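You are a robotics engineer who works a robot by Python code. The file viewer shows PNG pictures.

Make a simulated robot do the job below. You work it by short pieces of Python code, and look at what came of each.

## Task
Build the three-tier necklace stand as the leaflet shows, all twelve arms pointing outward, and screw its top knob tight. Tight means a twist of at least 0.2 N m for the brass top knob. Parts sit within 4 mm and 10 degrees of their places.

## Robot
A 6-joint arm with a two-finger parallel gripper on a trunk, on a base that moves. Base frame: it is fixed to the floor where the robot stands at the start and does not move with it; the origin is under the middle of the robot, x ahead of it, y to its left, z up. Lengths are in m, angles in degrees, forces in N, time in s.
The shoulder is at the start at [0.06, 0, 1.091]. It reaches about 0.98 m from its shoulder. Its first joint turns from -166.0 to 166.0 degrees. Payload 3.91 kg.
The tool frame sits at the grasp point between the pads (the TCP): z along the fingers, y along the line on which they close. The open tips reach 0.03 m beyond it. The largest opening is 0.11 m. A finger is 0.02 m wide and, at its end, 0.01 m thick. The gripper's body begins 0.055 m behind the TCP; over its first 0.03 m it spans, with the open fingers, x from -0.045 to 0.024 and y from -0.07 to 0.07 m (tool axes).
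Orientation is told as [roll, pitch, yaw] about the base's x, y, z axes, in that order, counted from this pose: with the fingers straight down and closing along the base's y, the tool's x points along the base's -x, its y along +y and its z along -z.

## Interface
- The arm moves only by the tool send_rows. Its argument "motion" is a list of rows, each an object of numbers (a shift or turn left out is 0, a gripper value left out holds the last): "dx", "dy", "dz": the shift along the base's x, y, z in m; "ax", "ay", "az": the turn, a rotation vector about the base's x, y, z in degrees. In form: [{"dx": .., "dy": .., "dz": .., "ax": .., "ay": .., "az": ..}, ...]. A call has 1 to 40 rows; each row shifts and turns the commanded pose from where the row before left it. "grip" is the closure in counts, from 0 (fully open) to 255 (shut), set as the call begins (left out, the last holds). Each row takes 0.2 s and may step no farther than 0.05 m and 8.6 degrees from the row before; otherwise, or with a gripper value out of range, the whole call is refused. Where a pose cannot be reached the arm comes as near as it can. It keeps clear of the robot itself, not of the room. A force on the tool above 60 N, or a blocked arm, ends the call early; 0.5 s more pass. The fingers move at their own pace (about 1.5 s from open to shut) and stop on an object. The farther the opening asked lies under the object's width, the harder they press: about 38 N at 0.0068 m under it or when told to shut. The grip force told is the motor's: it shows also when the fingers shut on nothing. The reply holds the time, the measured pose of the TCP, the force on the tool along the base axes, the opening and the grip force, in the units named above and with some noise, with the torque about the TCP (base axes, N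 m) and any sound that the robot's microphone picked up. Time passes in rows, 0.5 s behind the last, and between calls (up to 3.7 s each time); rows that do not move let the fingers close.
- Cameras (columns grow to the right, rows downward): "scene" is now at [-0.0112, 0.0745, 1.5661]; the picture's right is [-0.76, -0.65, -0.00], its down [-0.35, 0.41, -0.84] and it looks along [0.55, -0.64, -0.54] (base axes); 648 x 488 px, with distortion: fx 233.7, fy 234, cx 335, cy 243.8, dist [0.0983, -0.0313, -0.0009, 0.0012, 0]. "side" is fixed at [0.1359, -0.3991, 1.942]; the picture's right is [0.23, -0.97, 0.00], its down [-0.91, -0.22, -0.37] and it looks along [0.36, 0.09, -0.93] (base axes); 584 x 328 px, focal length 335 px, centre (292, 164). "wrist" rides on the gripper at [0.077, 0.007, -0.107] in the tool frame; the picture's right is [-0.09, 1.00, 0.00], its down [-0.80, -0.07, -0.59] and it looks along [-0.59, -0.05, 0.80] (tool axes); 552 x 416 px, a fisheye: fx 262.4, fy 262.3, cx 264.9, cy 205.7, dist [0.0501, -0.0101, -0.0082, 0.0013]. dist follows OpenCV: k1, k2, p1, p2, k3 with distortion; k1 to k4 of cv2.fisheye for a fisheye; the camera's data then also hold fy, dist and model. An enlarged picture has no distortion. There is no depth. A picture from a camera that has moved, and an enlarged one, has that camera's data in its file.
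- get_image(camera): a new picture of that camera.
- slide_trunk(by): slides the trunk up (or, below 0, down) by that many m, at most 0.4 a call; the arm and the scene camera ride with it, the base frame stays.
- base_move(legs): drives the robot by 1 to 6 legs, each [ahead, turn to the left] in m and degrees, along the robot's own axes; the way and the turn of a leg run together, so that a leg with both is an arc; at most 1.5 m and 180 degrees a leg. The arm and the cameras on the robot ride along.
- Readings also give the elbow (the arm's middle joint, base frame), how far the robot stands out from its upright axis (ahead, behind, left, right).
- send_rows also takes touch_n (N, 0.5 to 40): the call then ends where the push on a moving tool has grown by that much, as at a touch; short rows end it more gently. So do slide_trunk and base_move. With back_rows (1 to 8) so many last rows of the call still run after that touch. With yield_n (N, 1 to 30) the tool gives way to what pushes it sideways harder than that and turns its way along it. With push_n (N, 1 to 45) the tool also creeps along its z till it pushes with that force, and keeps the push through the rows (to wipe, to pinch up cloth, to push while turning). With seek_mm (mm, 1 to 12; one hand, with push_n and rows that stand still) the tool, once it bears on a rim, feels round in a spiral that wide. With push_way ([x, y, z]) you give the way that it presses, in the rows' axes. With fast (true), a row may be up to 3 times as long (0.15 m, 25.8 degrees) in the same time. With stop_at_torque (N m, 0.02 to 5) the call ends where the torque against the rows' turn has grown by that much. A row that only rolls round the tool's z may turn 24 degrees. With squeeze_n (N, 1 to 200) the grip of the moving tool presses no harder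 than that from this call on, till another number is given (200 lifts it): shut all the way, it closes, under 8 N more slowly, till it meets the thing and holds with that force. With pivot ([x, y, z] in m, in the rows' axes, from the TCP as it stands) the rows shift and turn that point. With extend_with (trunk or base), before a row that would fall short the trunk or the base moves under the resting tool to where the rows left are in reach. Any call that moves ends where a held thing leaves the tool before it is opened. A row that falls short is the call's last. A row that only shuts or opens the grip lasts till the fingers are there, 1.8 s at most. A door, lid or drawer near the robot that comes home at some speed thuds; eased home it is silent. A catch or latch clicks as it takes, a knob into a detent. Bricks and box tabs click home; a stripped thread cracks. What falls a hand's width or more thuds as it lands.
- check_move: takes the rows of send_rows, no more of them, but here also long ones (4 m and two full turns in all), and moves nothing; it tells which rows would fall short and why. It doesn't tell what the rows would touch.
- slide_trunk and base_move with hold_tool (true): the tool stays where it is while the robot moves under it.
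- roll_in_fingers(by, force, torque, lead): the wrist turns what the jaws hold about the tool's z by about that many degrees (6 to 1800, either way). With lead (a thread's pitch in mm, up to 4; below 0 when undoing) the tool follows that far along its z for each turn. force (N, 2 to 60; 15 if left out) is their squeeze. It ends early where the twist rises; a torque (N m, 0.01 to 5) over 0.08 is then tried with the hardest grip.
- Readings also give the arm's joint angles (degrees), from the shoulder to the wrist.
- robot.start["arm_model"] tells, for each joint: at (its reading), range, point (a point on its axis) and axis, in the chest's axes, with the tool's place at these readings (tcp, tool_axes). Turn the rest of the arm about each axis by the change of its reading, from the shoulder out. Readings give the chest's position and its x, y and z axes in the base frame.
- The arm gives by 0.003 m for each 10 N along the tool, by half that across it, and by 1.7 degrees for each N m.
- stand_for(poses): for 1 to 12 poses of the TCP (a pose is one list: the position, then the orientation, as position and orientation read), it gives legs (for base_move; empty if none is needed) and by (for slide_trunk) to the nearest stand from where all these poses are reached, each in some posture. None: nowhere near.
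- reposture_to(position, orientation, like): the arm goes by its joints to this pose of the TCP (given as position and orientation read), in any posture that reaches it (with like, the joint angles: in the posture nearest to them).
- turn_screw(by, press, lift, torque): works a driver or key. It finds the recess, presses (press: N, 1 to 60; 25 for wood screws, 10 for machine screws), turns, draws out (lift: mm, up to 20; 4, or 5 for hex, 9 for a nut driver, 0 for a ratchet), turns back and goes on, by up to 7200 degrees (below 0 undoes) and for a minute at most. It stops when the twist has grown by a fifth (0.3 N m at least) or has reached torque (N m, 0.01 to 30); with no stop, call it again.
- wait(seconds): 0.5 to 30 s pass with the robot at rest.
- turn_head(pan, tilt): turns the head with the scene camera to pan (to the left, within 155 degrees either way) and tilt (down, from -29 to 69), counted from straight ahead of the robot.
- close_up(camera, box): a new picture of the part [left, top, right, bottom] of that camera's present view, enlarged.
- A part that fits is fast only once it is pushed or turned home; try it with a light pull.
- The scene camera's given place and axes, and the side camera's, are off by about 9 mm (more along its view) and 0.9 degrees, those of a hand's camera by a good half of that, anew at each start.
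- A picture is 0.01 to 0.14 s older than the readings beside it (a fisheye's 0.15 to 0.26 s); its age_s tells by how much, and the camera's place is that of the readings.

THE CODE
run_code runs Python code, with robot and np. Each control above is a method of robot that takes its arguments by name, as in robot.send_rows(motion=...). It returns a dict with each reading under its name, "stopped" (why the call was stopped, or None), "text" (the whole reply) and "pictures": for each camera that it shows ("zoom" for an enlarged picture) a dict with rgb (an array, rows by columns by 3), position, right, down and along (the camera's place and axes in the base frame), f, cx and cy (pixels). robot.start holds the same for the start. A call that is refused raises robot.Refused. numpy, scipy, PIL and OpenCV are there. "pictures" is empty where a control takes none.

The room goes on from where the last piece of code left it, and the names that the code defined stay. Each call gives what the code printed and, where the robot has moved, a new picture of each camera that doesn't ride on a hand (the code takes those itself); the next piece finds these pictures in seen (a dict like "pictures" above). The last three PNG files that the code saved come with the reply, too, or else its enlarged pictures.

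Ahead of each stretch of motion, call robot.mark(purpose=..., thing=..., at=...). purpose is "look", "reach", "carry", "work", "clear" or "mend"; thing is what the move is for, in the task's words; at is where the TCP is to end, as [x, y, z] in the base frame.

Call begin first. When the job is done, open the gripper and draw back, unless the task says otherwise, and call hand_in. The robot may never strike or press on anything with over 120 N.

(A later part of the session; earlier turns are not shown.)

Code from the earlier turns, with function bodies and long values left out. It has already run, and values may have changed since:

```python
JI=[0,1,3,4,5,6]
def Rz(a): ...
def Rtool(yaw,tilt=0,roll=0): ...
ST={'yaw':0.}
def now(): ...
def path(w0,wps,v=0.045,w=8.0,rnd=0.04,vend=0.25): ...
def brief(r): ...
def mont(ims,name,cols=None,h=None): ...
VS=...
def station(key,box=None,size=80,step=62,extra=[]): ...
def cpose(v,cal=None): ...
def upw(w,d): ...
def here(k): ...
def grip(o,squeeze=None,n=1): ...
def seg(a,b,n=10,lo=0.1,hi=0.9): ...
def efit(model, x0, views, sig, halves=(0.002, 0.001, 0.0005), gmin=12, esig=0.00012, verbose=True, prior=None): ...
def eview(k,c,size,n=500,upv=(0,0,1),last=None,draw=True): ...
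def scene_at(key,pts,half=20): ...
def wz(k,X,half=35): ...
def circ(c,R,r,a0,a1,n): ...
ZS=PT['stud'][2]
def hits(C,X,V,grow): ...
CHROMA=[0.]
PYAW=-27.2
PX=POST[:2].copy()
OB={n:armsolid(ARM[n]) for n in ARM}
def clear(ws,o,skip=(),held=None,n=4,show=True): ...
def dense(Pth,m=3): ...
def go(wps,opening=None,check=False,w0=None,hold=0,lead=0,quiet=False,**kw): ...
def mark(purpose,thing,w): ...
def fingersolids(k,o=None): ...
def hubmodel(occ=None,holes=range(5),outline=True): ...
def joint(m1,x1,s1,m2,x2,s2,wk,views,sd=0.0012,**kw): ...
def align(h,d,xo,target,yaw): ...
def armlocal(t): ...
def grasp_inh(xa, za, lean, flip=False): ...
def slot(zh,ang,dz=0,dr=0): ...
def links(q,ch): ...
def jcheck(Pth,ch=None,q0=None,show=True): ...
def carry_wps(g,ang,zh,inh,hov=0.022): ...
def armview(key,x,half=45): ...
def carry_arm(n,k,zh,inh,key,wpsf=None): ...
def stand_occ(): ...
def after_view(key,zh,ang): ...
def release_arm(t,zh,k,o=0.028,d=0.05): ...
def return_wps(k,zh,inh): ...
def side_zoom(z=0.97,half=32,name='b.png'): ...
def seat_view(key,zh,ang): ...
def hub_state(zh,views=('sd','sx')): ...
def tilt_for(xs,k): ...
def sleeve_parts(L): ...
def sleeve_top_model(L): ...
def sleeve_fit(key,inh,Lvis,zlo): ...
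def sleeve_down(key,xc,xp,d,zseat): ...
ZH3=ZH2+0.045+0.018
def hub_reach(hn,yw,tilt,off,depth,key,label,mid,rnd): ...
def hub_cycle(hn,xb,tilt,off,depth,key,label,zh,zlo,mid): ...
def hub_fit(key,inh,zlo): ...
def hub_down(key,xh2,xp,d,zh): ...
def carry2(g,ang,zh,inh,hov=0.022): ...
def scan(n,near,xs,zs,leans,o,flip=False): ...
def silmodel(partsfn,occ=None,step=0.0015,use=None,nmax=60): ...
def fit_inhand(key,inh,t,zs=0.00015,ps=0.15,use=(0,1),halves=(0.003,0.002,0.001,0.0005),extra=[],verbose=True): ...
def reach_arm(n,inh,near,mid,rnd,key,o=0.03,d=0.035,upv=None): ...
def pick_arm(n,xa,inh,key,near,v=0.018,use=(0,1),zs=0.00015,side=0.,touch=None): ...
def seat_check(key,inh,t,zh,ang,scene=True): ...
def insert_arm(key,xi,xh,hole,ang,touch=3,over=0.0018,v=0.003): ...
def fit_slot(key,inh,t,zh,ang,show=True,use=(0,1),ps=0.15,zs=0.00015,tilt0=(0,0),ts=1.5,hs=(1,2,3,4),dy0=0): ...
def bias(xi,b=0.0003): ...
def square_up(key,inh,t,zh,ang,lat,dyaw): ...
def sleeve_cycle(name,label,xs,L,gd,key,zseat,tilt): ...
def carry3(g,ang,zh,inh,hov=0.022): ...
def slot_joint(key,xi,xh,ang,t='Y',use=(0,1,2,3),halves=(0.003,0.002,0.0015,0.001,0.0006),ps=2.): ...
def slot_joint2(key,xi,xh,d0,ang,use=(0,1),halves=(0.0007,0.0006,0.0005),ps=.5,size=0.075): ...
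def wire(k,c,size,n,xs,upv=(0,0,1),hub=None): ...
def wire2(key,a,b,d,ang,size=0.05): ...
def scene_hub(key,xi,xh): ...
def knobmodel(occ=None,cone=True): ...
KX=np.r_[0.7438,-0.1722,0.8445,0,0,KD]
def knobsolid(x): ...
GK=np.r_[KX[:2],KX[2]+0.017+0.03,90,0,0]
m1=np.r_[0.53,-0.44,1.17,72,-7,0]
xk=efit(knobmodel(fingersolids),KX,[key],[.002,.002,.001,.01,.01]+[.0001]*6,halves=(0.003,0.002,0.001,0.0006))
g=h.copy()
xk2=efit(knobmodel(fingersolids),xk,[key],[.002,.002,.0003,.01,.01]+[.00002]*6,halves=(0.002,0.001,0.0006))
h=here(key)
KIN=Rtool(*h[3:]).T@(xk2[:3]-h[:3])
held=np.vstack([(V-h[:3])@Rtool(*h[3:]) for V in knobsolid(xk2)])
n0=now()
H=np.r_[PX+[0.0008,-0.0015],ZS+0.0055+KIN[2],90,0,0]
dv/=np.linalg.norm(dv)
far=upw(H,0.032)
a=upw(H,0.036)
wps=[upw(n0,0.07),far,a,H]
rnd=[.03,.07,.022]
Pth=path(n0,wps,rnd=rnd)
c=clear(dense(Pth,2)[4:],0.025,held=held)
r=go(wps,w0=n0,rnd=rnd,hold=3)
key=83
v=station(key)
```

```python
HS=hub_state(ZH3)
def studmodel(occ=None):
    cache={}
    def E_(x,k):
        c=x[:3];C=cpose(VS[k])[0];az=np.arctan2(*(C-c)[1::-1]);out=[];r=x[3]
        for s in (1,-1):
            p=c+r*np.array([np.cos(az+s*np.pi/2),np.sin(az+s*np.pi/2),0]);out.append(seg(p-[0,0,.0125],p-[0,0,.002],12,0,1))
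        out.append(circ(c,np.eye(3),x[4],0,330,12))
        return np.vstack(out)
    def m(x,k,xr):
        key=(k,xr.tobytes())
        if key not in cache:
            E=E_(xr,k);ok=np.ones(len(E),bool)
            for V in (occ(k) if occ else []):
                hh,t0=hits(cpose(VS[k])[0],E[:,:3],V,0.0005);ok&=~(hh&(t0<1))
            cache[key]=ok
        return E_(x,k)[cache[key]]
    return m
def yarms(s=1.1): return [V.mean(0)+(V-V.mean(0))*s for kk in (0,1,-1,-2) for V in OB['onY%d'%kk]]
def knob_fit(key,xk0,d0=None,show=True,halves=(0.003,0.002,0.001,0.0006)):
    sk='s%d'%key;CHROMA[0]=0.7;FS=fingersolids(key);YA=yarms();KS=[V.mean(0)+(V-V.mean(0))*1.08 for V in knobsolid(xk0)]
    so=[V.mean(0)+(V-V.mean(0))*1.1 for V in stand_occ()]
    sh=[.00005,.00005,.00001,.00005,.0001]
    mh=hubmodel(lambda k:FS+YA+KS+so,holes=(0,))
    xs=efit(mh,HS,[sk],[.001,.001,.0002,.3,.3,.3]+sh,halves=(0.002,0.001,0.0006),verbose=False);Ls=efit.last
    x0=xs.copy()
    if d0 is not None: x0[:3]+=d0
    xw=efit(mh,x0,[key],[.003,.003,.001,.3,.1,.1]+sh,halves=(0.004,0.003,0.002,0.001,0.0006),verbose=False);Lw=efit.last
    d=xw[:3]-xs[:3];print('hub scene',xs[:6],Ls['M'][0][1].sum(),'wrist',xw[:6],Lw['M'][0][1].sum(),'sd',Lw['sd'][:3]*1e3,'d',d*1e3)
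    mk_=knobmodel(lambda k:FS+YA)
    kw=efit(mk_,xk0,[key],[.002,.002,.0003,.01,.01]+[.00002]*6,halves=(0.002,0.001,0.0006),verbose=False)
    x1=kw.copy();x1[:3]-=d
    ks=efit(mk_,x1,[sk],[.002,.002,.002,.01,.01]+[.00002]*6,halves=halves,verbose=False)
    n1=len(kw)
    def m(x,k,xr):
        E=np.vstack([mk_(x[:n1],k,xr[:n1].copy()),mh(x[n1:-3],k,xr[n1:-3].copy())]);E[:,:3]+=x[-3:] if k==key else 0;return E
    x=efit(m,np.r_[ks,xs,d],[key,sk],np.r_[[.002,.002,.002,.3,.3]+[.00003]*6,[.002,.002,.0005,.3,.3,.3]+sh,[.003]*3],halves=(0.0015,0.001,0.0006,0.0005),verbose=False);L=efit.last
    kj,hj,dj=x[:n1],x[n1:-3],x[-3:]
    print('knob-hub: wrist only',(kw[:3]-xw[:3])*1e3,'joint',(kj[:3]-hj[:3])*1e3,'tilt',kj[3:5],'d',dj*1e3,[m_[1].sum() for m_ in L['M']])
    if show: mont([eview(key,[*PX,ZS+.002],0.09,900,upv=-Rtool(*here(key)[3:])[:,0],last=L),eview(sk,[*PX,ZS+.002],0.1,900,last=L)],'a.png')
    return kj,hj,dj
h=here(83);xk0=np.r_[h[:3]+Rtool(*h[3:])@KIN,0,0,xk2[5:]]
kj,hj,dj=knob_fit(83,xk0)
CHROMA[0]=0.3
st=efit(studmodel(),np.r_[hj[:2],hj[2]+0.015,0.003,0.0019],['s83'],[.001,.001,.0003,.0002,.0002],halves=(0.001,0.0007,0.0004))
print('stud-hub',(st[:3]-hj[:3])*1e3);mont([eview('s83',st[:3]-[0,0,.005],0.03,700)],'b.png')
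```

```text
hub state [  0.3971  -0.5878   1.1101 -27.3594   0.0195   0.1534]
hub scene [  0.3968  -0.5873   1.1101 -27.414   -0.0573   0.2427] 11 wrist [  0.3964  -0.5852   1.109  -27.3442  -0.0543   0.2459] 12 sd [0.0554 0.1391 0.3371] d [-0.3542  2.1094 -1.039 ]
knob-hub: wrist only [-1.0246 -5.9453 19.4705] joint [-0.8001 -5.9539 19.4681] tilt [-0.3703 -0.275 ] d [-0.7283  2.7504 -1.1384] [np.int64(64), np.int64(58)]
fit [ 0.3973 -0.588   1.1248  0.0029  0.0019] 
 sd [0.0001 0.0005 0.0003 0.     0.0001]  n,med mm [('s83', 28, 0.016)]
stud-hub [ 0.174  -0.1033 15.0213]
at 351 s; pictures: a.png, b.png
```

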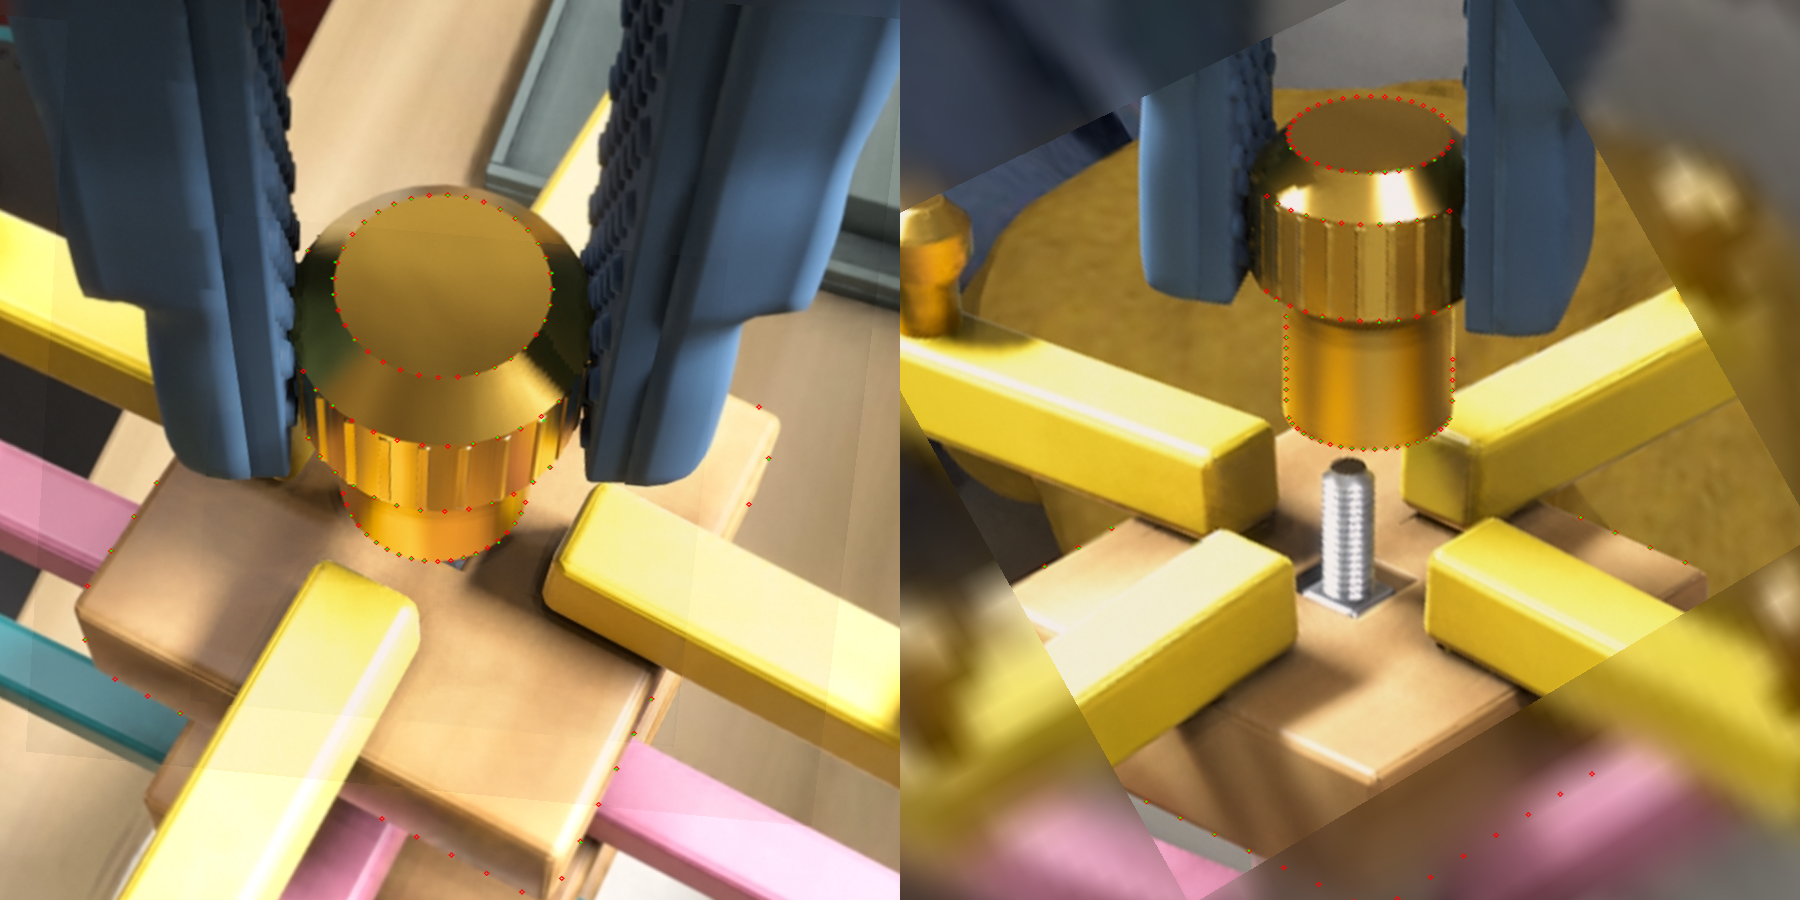

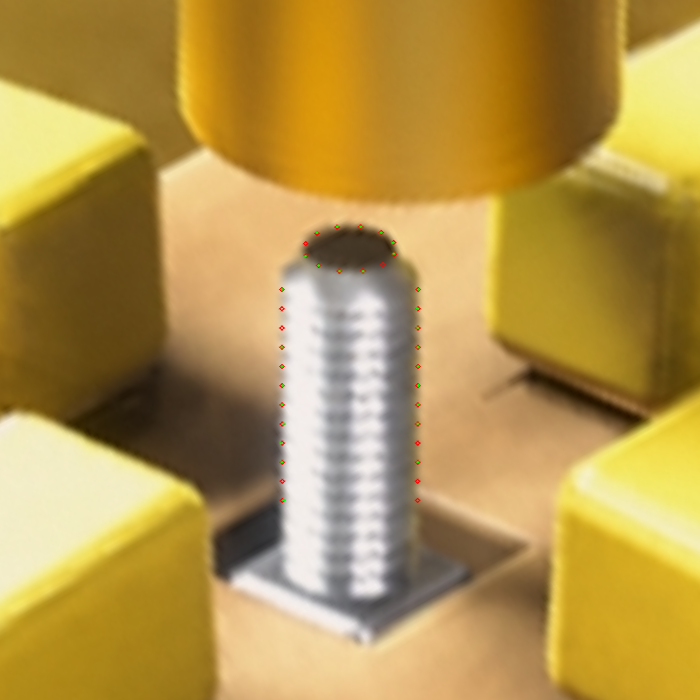

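```python
h=here(83);w=h.copy();w[:3]+=[0.0009,0.0054,-0.0022]
r=go([w],w0=h,v=0.003,vend=0.5,hold=3,touch_n=3)
def knob_views(key):
    v=station(key);v['o']=ST['r']['opening'];wz(key,[*PX,ZH3],65);wz(key,[*PX,ZS+.015],55);wz(key,[*PX,ZS-.003],30)
    for kk in range(4): wz(key,np.r_[PX,ZH3-.005]+Rz(PYAW+45+90*kk)@[.03,0,0],32)
    scene_at('s%d'%key,[[*PX,ZS-.01],[*PX,ZS+.008]],half=24)
    full=VS['s%d'%key]['pics']
knob_views(84)
h=here(84);xk0=np.r_[h[:3]+Rtool(*h[3:])@KIN,0,0,xk2[5:]]
kj,hj,dj=knob_fit(84,xk0,d0=dj)
print(cpose(VS['s84'])[0])
```

```text
t 352.5 pos [0.3958, -0.5872, 1.1752] ori [0.2, 0.0, 90.0] F [0.4, -0.1, -1.1] T [0.02, 0.0, 0.0] open 0.0247 gf 38.0 j [13.9, 19.9, 0.0, 79.5, 0.0, 80.7, -152.7] stop None
   >> ['mean force: [0.31, 0.16, -1.44]', "joints allow a turn about the tool's z of: [320.0, -20.0]"]
   at [ 0.3958 -0.5861  1.1758 90.1734 -0.0301  0.0424] err mm/deg [-0.55 -0.41  2.12 -0.02 -0.06  0.04]
hub scene [  0.3969  -0.5874   1.1101 -27.2163  -0.0031   0.228 ] 18 wrist [  0.3951  -0.5854   1.1104 -27.5299  -0.0086   0.2192] 20 sd [0.0467 0.1103 0.2632] d [-1.8219  2.0514  0.3606]
knob-hub: wrist only [ 0.6003 -0.939  18.0714] joint [ 0.6282 -0.7792 17.342 ] tilt [-0.4207 -0.1124] d [-1.8607  2.4935  0.9727] [np.int64(86), np.int64(58)]
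[0.2445 0.0493 1.503 ]
at 353 s; pictures: scene, side, a.png
```

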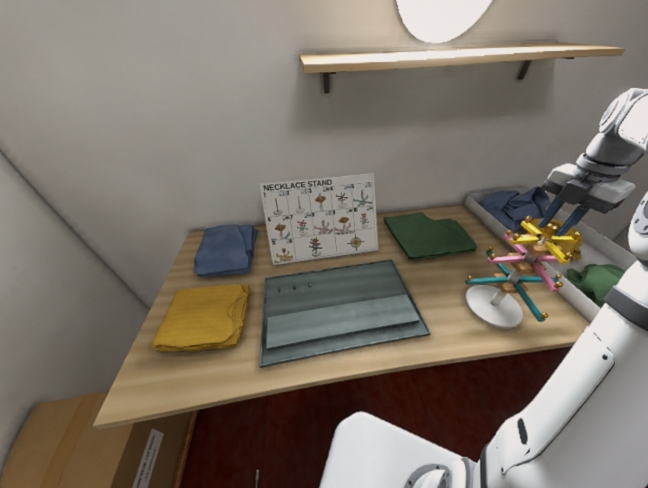

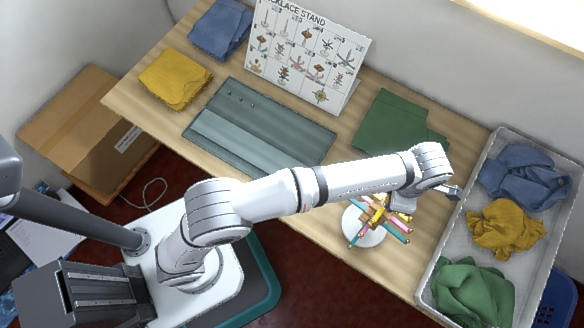

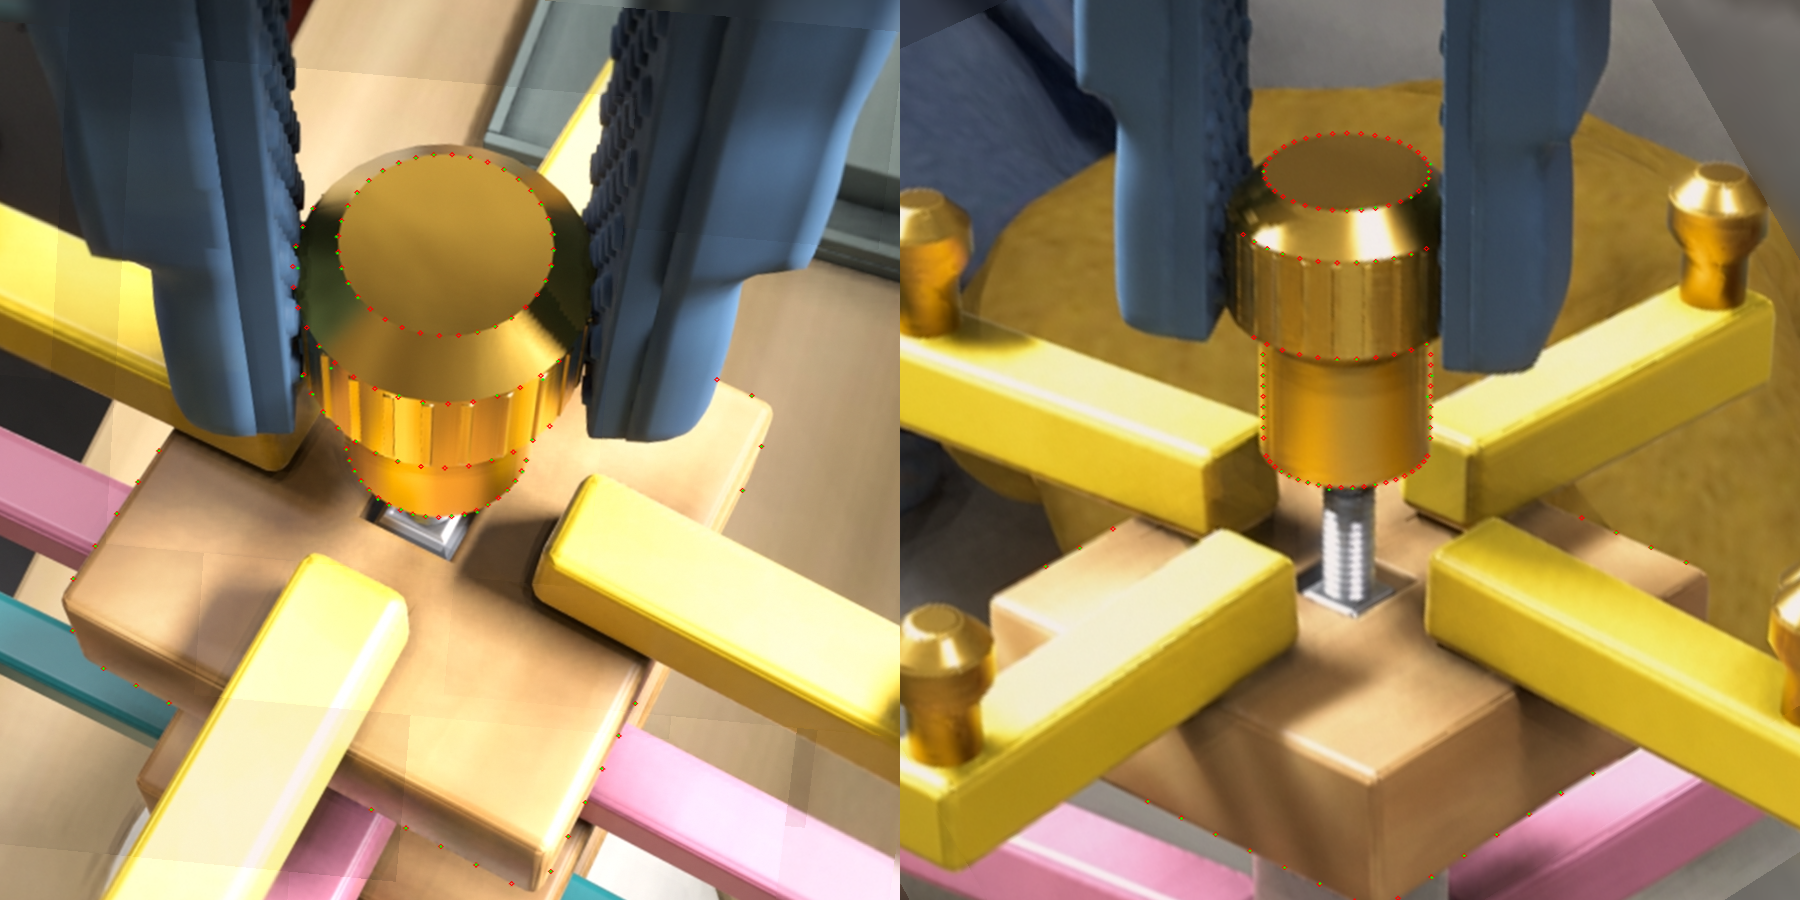

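```python
h=here(84);w1=h.copy();w1[:3]+=[-0.00035,0.0006,-0.001];w2=upw(w1,-0.012)
r=go([w1,w2],w0=h,v=0.0012,rnd=0.0003,vend=0.8,touch_n=3,hold=2)
print('down',(h[2]-now()[2])*1e3)
knob_views(85);h=here(85);xk0=np.r_[h[:3]+Rtool(*h[3:])@KIN,0,0,xk2[5:]]
kj,hj,dj=knob_fit(85,xk0,d0=dj)
```

```text
t 356.0 pos [0.3956, -0.5859, 1.1621] ori [0.2, 0.0, 90.0] F [-0.9, 0.3, -2.2] T [0.03, 0.07, 0.01] open 0.0247 gf 37.7 j [13.9, 20.0, 0.0, 81.4, -0.1, 78.8, -152.6] stop stopped in row 15: the force on the tool changed by as much as was asked; the commanded pose now lies on the row's line, as far along as the tool got
   >> ['mean force: [0.09, -0.45, -1.5]', "joints allow a turn about the tool's z of: [320.0, -20.0]", "stopped in row 15: the force on the tool changed by as much as was asked; the commanded pose now lies on the row's line, as far along as the tool got"]
   at [ 0.3958 -0.5847  1.1621 90.1638  0.0237  0.1876] err mm/deg [ 0.39  0.8  -0.65 -0.01  0.05  0.15]
down 13.64554725029321
hub scene [  0.3969  -0.5874   1.1101 -27.2278  -0.0691   0.1664] 16 wrist [  0.3957  -0.5848   1.1104 -27.5238  -0.063    0.1633] 18 sd [0.0522 0.116  0.2899] d [-1.2395  2.6624  0.2993]
knob-hub: wrist only [ 0.0381 -0.2456  4.4524] joint [-0.0337  0.0145  3.9651] tilt [-0.2246  0.1106] d [-1.1813  2.3849  0.0473] [np.int64(78), np.int64(38)]
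at 356 s; pictures: scene, side, a.png
```

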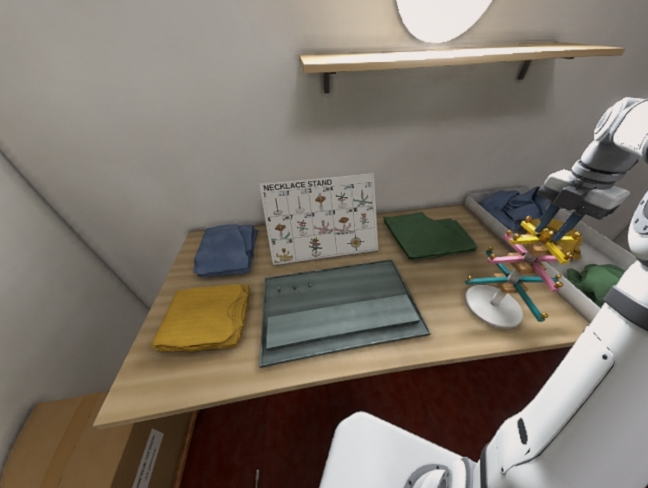

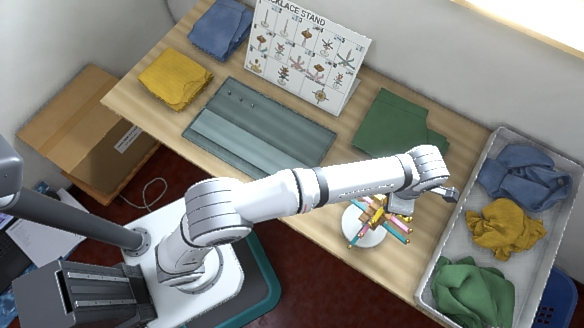

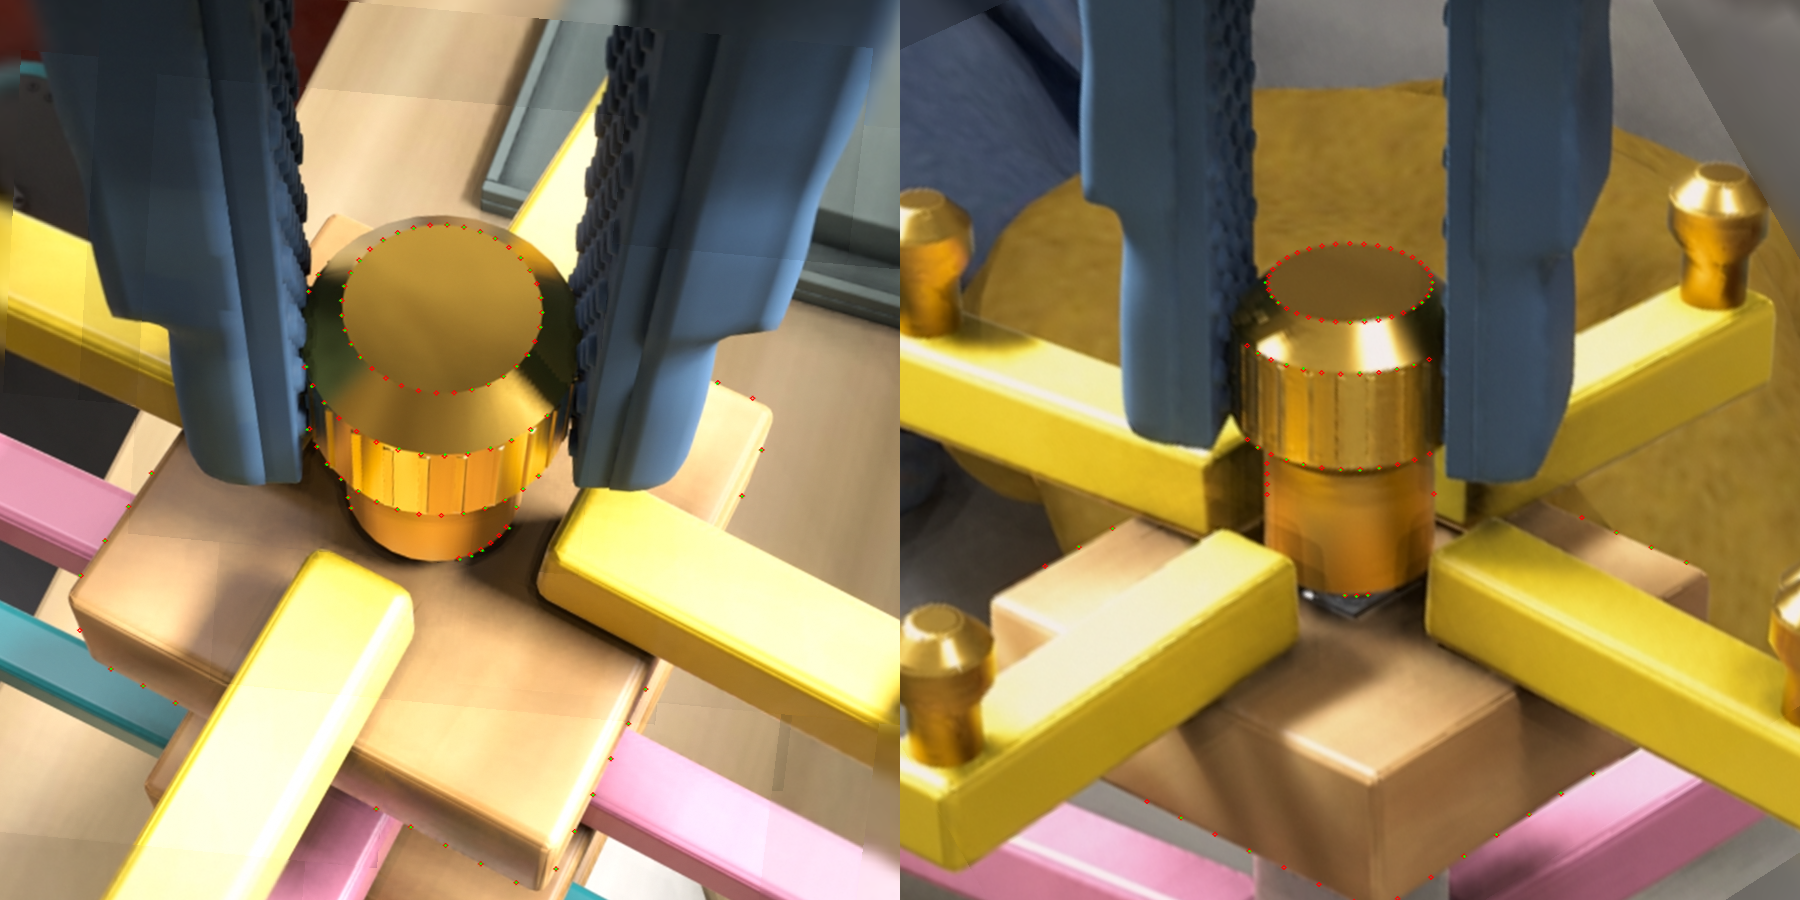

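```python
h=here(85);mark('work','brass top knob',upw(h,-0.002))
rows=[{'dx':0.}]*2+[{'az':-8.}]+[{'az':-19.}]*15+[{'az':-8.}]+[{'dx':0.}]*2
try:
    r=robot.send_rows(motion=rows,push_n=4,stop_at_torque=0.12)
    ST['r']=r;ST['yaw']=ST['yaw']-(r['joint angles'][-1]+152.6);print(r['text']);print(now(),(h[2]-now()[2])*1e3)
except robot.Refused as e: print('refused',e)
```

```text
t: 360.4
position: [0.395, -0.5868, 1.1615]
orientation: [0.3, -0.3, 148.7]
ft_force: [-0.6, -3.1, 3.3]
mean force: [-1.01, -2.58, 2.83]
torque: [0.05, -0.02, 0.04]
opening: 0.0247
gripper_force: 37.6
joint angles: [13.8, 19.9, 0.0, 81.6, -0.3, 78.4, 148.7]
elbow: [0.2257, -0.257, 1.4031]
joints allow a turn about the tool's z of: [20.0, -320.0]
trunk travel left (down, up): [-0.466, 0.144]
robot x, y, heading: [0.1088, -0.0588, -48.9]
stands out: [0.688, 0.26, 0.269, 0.263]
chest position: [0.1072, -0.0597, 1.0404]
chest axes: [[0.6595, -0.7517, -0.0001], [0.7517, 0.6595, 0.0003], [-0.0001, -0.0002, 1.0]]
head pan, tilt: [20.0, 42.0]
[   0.397    -0.5862    1.161  -210.9982   -0.0205    0.3119] 1.0739436123610169
at 360 s; pictures: scene, side
```

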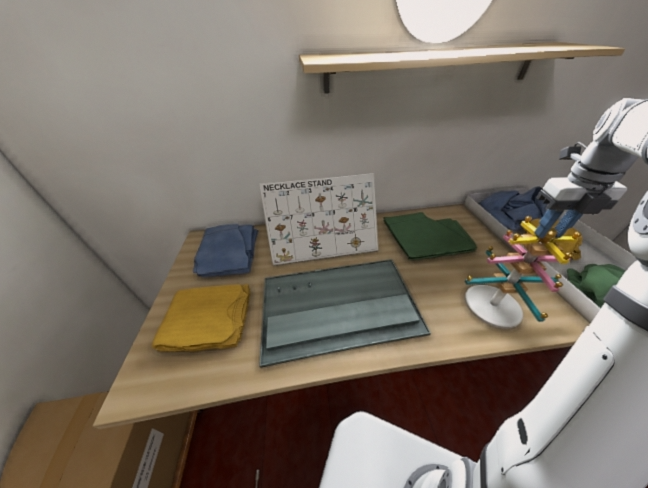

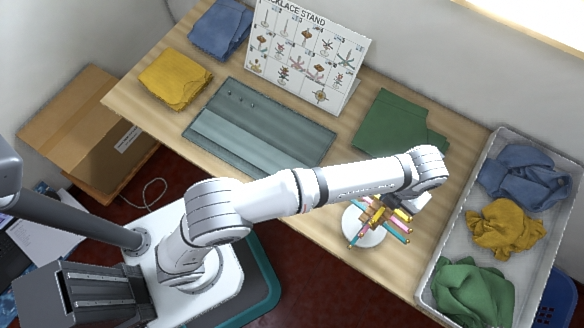

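```python
knob_views(86);h=here(86);xk0=np.r_[h[:3]+Rtool(*h[3:])@KIN,0,0,xk2[5:]]
kj,hj,dj=knob_fit(86,xk0,d0=np.array([-0.002,0.001,0]))
print(kj[:5],hj[:6]);print('knob in tool',Rtool(*h[3:]).T@(kj[:3]+dj-h[:3])*1e3)
```

```text
hub scene [  0.3969  -0.5875   1.1101 -27.3909   0.0273   0.1975] 18 wrist [  0.3964  -0.5865   1.11   -27.8817   0.029    0.1887] 15 sd [0.1295 0.092  0.3029] d [-0.4584  1.0274 -0.0889]
knob-hub: wrist only [0.6292 0.0895 3.6668] joint [0.2669 0.0862 3.1542] tilt [-0.3025  0.1299] d [-0.3104  1.2066  0.162 ] [np.int64(69), np.int64(37)]
[ 0.3971 -0.5876  1.1131 -0.3025  0.1299] [  0.3968  -0.5877   1.1099 -27.8761   0.0805   0.0378]
knob in tool [-0.1028  0.0544 47.7726]
at 360 s; pictures: a.png
```

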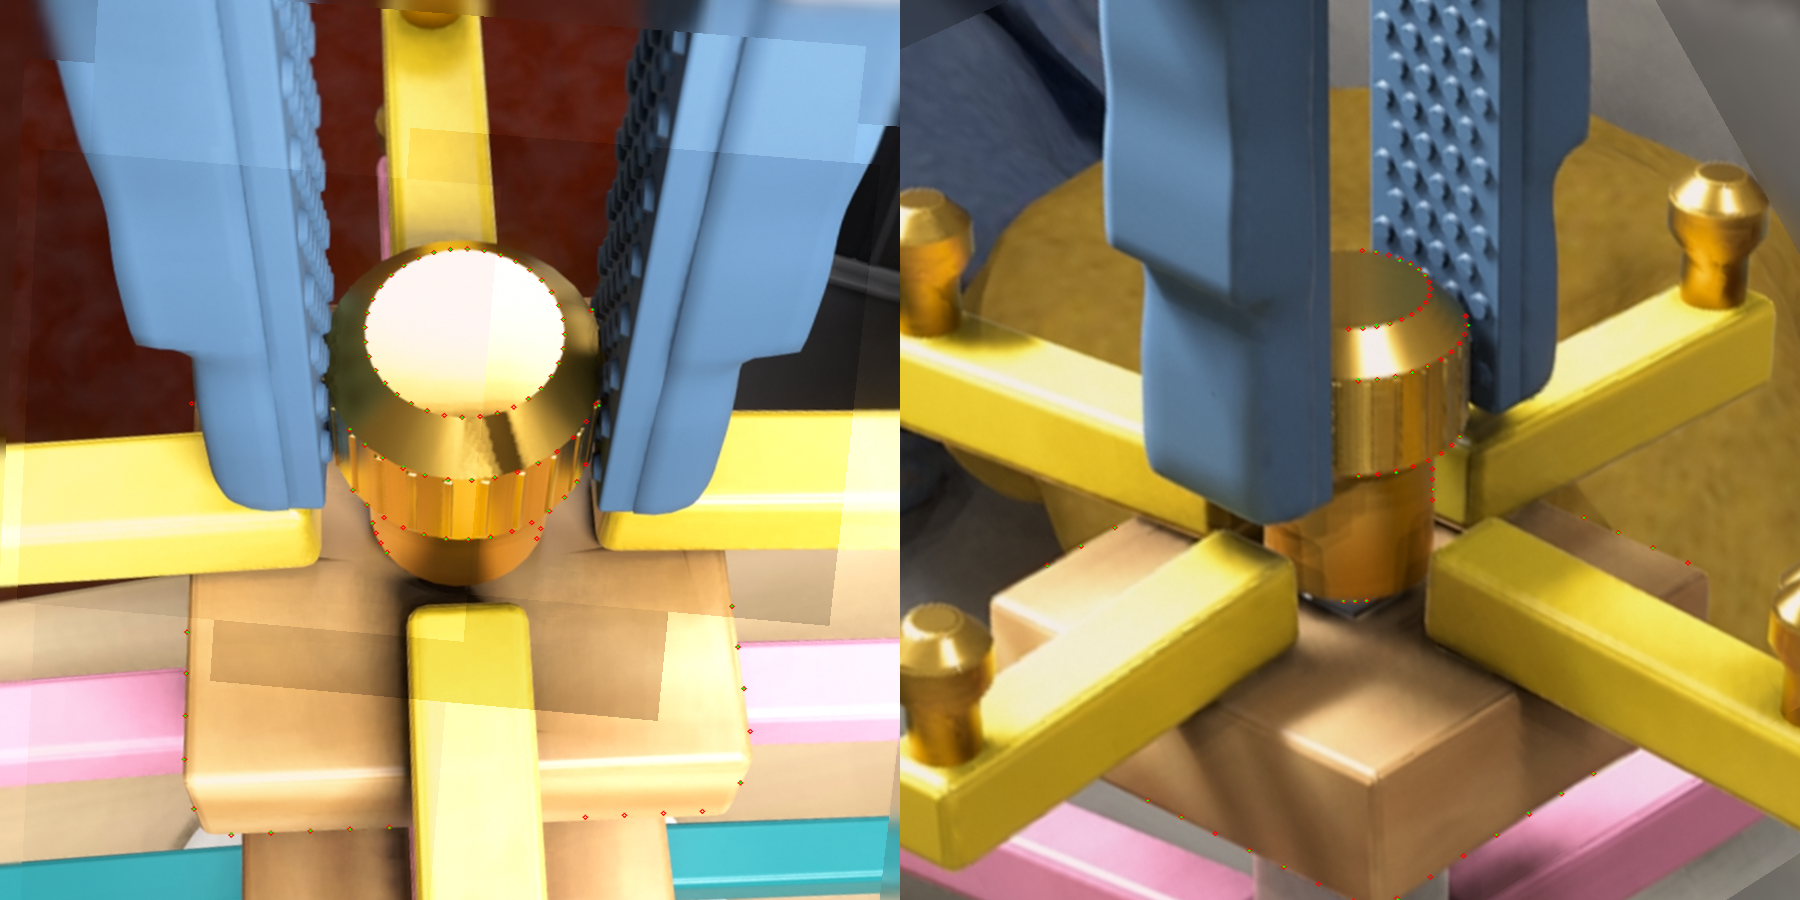

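```python
mark('work','brass top knob',upw(h,-0.003))
r=robot.send_rows(motion=[{'dx':0.0003,'dy':-0.0004,'dz':0.0012}]);print(r['ft_force'])
r=robot.roll_in_fingers(by=1400,force=15,lead=1)
ST['r']=r;print(r['text'])
```

```text
[-3.6, -0.9, 1.1]
t: 427.8
position: [0.3961, -0.5884, 1.1573]
orientation: [-1.0, -0.4, 148.6]
ft_force: [-0.1, 0.4, -0.7]
mean force: [-0.05, 0.47, -0.4]
torque: [0.0, 0.02, -0.03]
opening: 0.0389
gripper_force: 0.1
joint angles: [14.2, 20.5, 0.0, 81.3, 0.6, 78.9, 148.5]
elbow: [0.2254, -0.2617, 1.4009]
trunk travel left (down, up): [-0.466, 0.144]
robot x, y, heading: [0.1088, -0.0588, -48.9]
stands out: [0.69, 0.26, 0.269, 0.263]
chest position: [0.1074, -0.0596, 1.0404]
chest axes: [[0.6595, -0.7517, -0.0002], [0.7517, 0.6595, 0.0], [0.0001, -0.0001, 1.0]]
head pan, tilt: [20.0, 42.0]
fingers rolled: 1080.0
strokes: 7
at 428 s; pictures: scene, side
```

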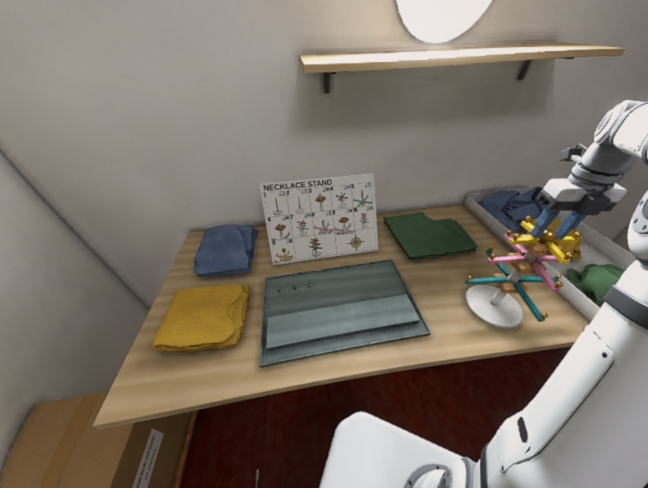

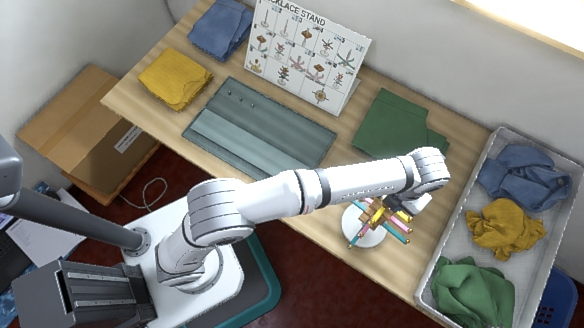

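```python
print({k_:v_ for k_,v_ in r.items() if k_ not in ('text','pictures')})
knob_views(87);h=here(87);xk0=kj.copy();xk0[2]-=0.0028;xk0[:3]+=dj;xk0[3:5]=0
kj,hj,dj=knob_fit(87,xk0,d0=dj)
print(h,kj[:5],hj[:6]);print('knob in tool',Rtool(*h[3:]).T@(kj[:3]+dj-h[:3])*1e3)
```

```text
{'stopped': None, 't': 427.8, 'position': [0.3961, -0.5884, 1.1573], 'orientation': [-1.0, -0.4, 148.6], 'ft_force': [-0.1, 0.4, -0.7], 'mean force': [-0.05, 0.47, -0.4], 'torque': [0.0, 0.02, -0.03], 'opening': 0.0389, 'gripper_force': 0.1, 'joint angles': [14.2, 20.5, 0.0, 81.3, 0.6, 78.9, 148.5], 'elbow': [0.2254, -0.2617, 1.4009], 'trunk travel left (down, up)': [-0.466, 0.144], 'robot x, y, heading': [0.1088, -0.0588, -48.9], 'stands out': [0.69, 0.26, 0.269, 0.263], 'chest position': [0.1074, -0.0596, 1.0404], 'chest axes': [[0.6595, -0.7517, -0.0002], [0.7517, 0.6595, 0.0], [0.0001, -0.0001, 1.0]], 'head pan, tilt': [20.0, 42.0], 'fingers rolled': 1080.0, 'strokes': 7}
hub scene [  0.3969  -0.5879   1.1101 -27.2443  -0.0696   0.2467] 17 wrist [  0.3955  -0.5851   1.1099 -27.4901  -0.071    0.2345] 15 sd [0.1368 0.0793 0.2401] d [-1.379   2.7784 -0.2513]
knob-hub: wrist only [ 0.3973 -0.0632  0.3437] joint [ 0.2296 -0.0149 -0.0939] tilt [-0.2048 -0.1138] d [-1.4335  2.7546 -0.1901] [np.int64(85), np.int64(39)]
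[   0.3963   -0.5859    1.1574 -211.3515    0.1913   -0.8974] [ 0.3972 -0.5879  1.11   -0.2048 -0.1138] [  0.397   -0.5879   1.1101 -27.4269  -0.0645   0.1232]
knob in tool [-0.6581  0.4269 47.5791]
at 428 s; pictures: a.png
```

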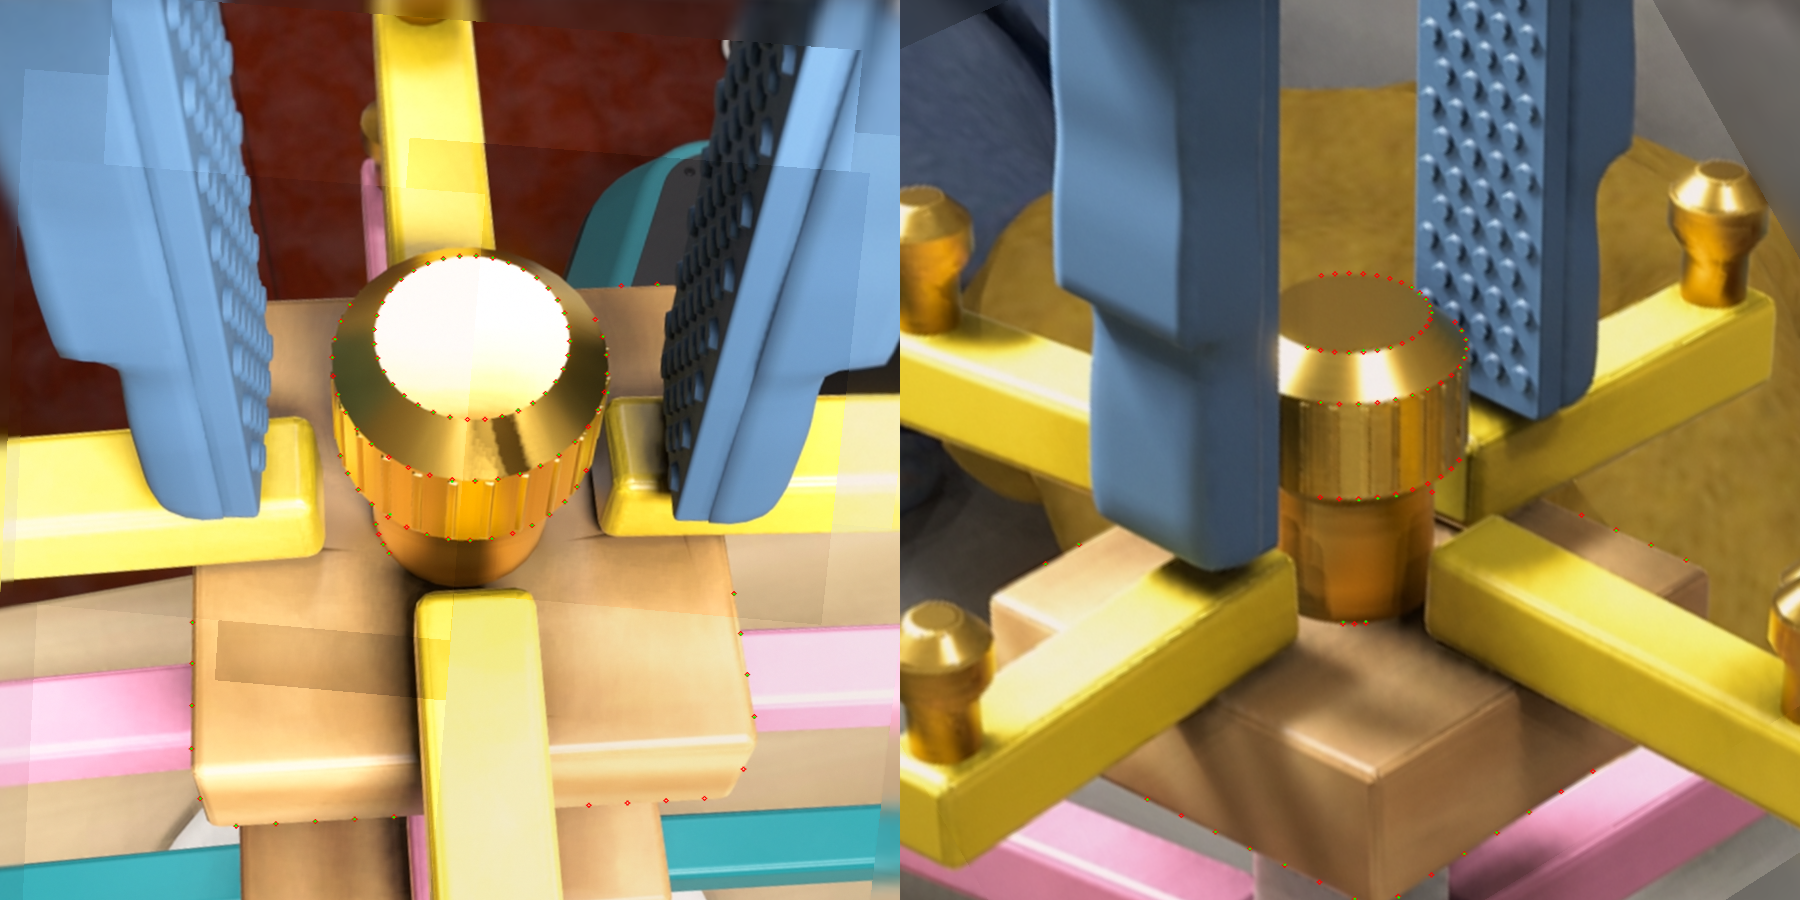

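```python
w=np.r_[kj[:2]+dj[:2],h[2]+0.0002,-81,0,0]
mark('reach','brass top knob',w);r=go([w],w0=h,opening=0.036,hold=2,w=8)
knob_views(88);h=here(88);xk0=kj.copy();xk0[:3]+=dj;xk0[3:5]=0
kj,hj,dj=knob_fit(88,xk0,d0=dj,halves=(0.002,0.001,0.0006))
print(h,kj[:5],hj[:6]);print('knob in tool',Rtool(*h[3:]).T@(kj[:3]+dj-h[:3])*1e3)
```

```text
t 432.3 pos [0.3958, -0.587, 1.1574] ori [0.0, -0.2, -81.0] F [-0.5, 0.6, 0.1] T [0.02, 0.0, 0.01] open 0.0359 gf 0.0 j [13.9, 20.1, 0.0, 82.1, -0.1, 77.7, 18.4] stop None
   >> ['mean force: [0.11, -0.13, 0.27]', "joints allow a turn about the tool's z of: [150.0, -190.0]"]
   at [  0.3966  -0.5862   1.1573 -80.8809   0.1401  -0.0422] err mm/deg [ 0.83 -1.06 -0.29  0.12  0.14 -0.04]
hub scene [  0.3969  -0.5879   1.1101 -27.2718  -0.0289   0.2967] 18 wrist [  0.3963  -0.5864   1.1104 -27.2529  -0.0274   0.2939] 20 sd [0.0468 0.1088 0.2181] d [-0.6864  1.4693  0.2419]
knob-hub: wrist only [ 0.2827 -0.133  -0.3731] joint [ 0.2671 -0.0244 -0.3543] tilt [0.1907 0.0593] d [-0.7034  1.4135  0.212 ] [np.int64(82), np.int64(46)]
[  0.3966  -0.5862   1.1573 -80.8809   0.1401  -0.0422] [ 0.3972 -0.5879  1.1098  0.1907  0.0593] [  0.3969  -0.5879   1.1102 -27.2315  -0.0458   0.3114]
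knob in tool [-0.0919 -0.115  47.2829]
at 432 s; pictures: scene, side, a.png
```

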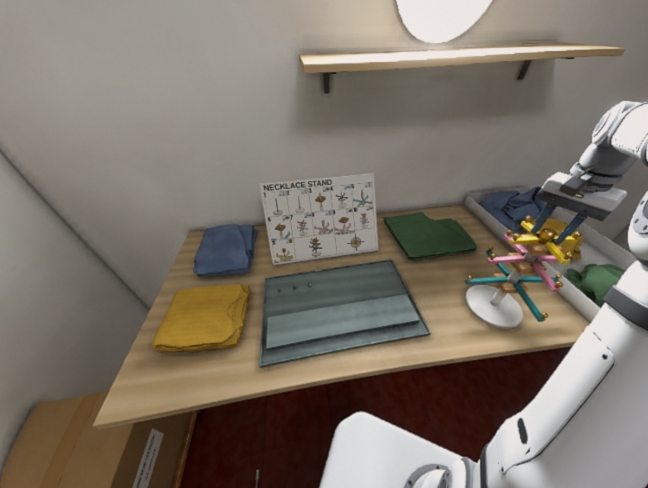

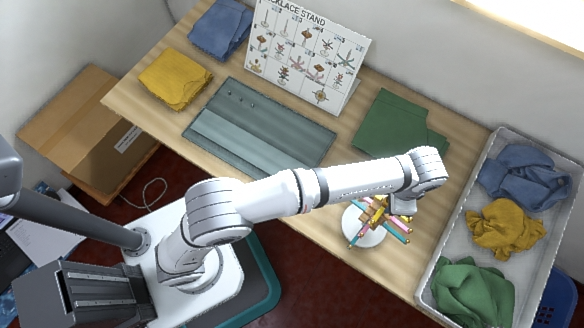

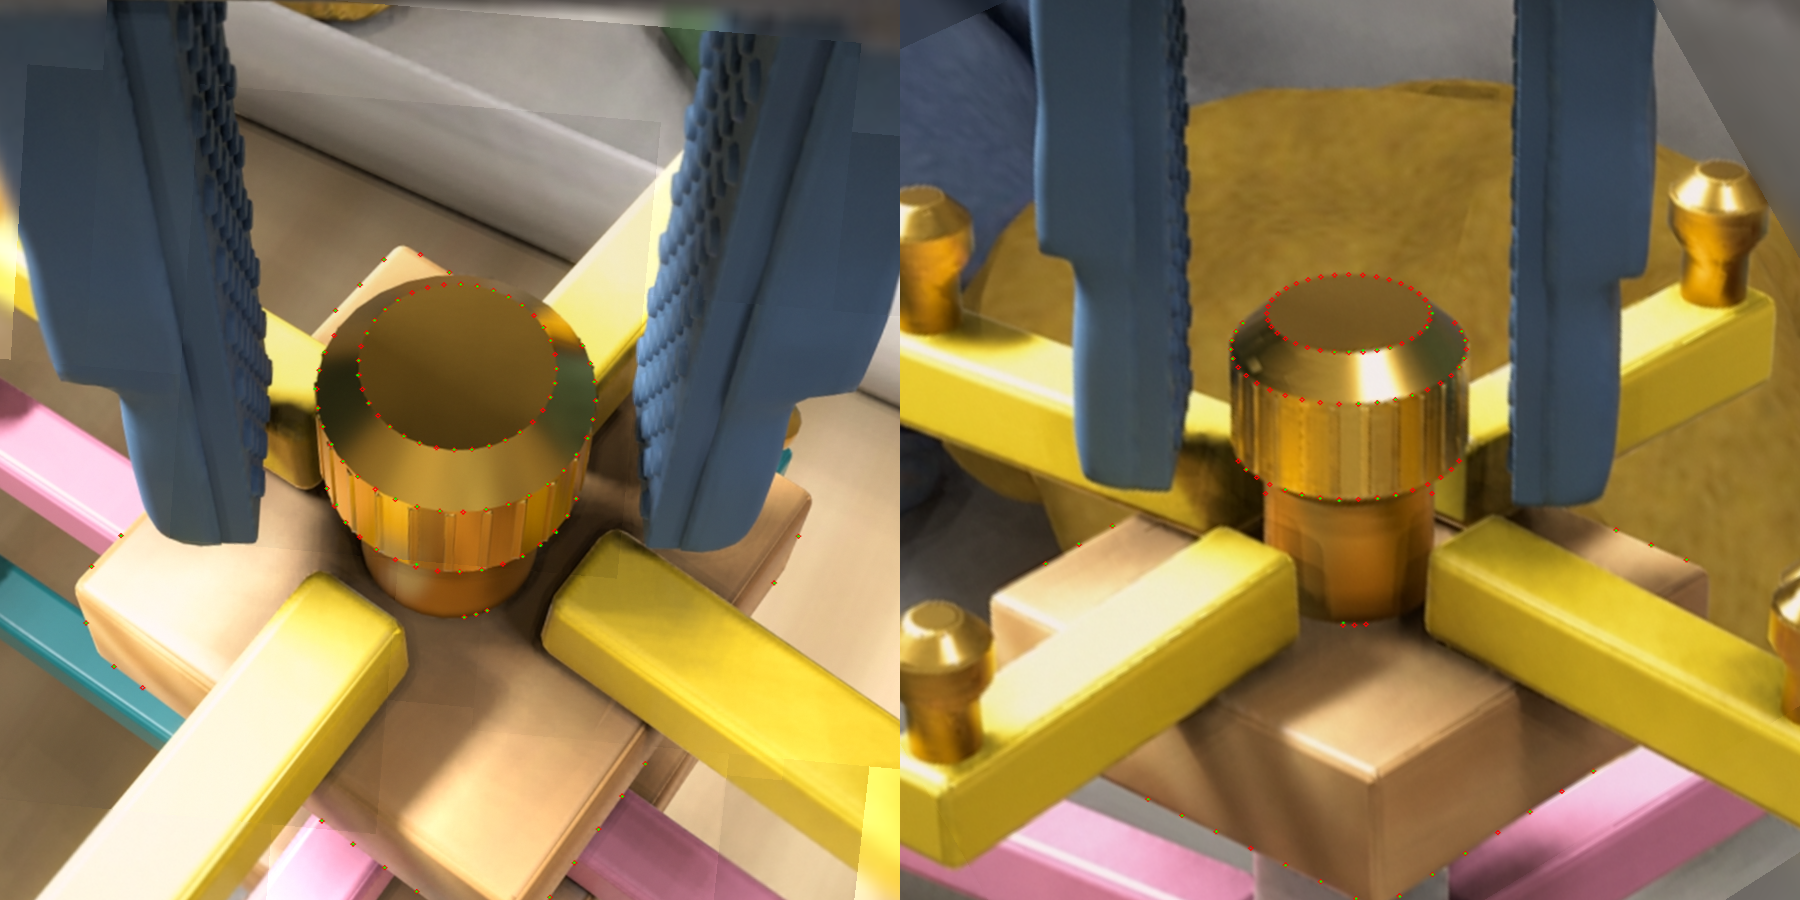

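```python
mark('work','brass top knob',h)
r=robot.send_rows(motion=[{'dx':0.}],grip=255,squeeze_n=200);brief(r);j0=r['joint angles'][-1]
rows=[{'dx':0.}]*3+[{'az':-2.5}]*37
r=robot.send_rows(motion=rows,push_n=14,stop_at_torque=0.12);ST['r']=r;brief(r);print('turned',r['joint angles'][-1]-j0);ST['yaw']=-81-(r['joint angles'][-1]-j0)
TQ=[robot.get_image(camera='wrist').get('torque') for i in range(6)];print(TQ)
scene_at('s89',[[*PX,ZS-.01],[*PX,ZS+.008]],half=24);mont([eview('s89',[*PX,ZS+.002],0.1,900,draw=False)],'a.png')
```

```text
t 433.1 pos [0.397, -0.5878, 1.1577] ori [0.0, -0.2, -81.0] F [-0.5, 1.0, 0.0] T [-0.03, 0.07, 0.0] open 0.0242 gf 37.7 j [13.9, 20.1, 0.0, 81.9, -0.1, 77.8, 18.4] stop None
   >> ['mean force: [-0.33, -0.64, 0.14]', "joints allow a turn about the tool's z of: [150.0, -190.0]"]
t 442.0 pos [0.3954, -0.5873, 1.1573] ori [0.4, -0.1, -149.7] F [-3.6, 3.2, 0.8] T [-0.05, 0.01, -0.08] open 0.0243 gf 38.3 j [13.9, 19.9, 0.0, 82.3, -0.1, 77.4, 87.1] stop stopped in row 32: the torque grew by the amount asked; the commanded pose is now the measured one
   >> ["joints allow a turn about the tool's z of: [80.0, -260.0]", 'stopped in row 32: the torque grew by the amount asked; the commanded pose is now the measured one']
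turned 68.69999999999999
[None, None, None, None, None, None]
at 442 s; pictures: scene, side, a.png
```

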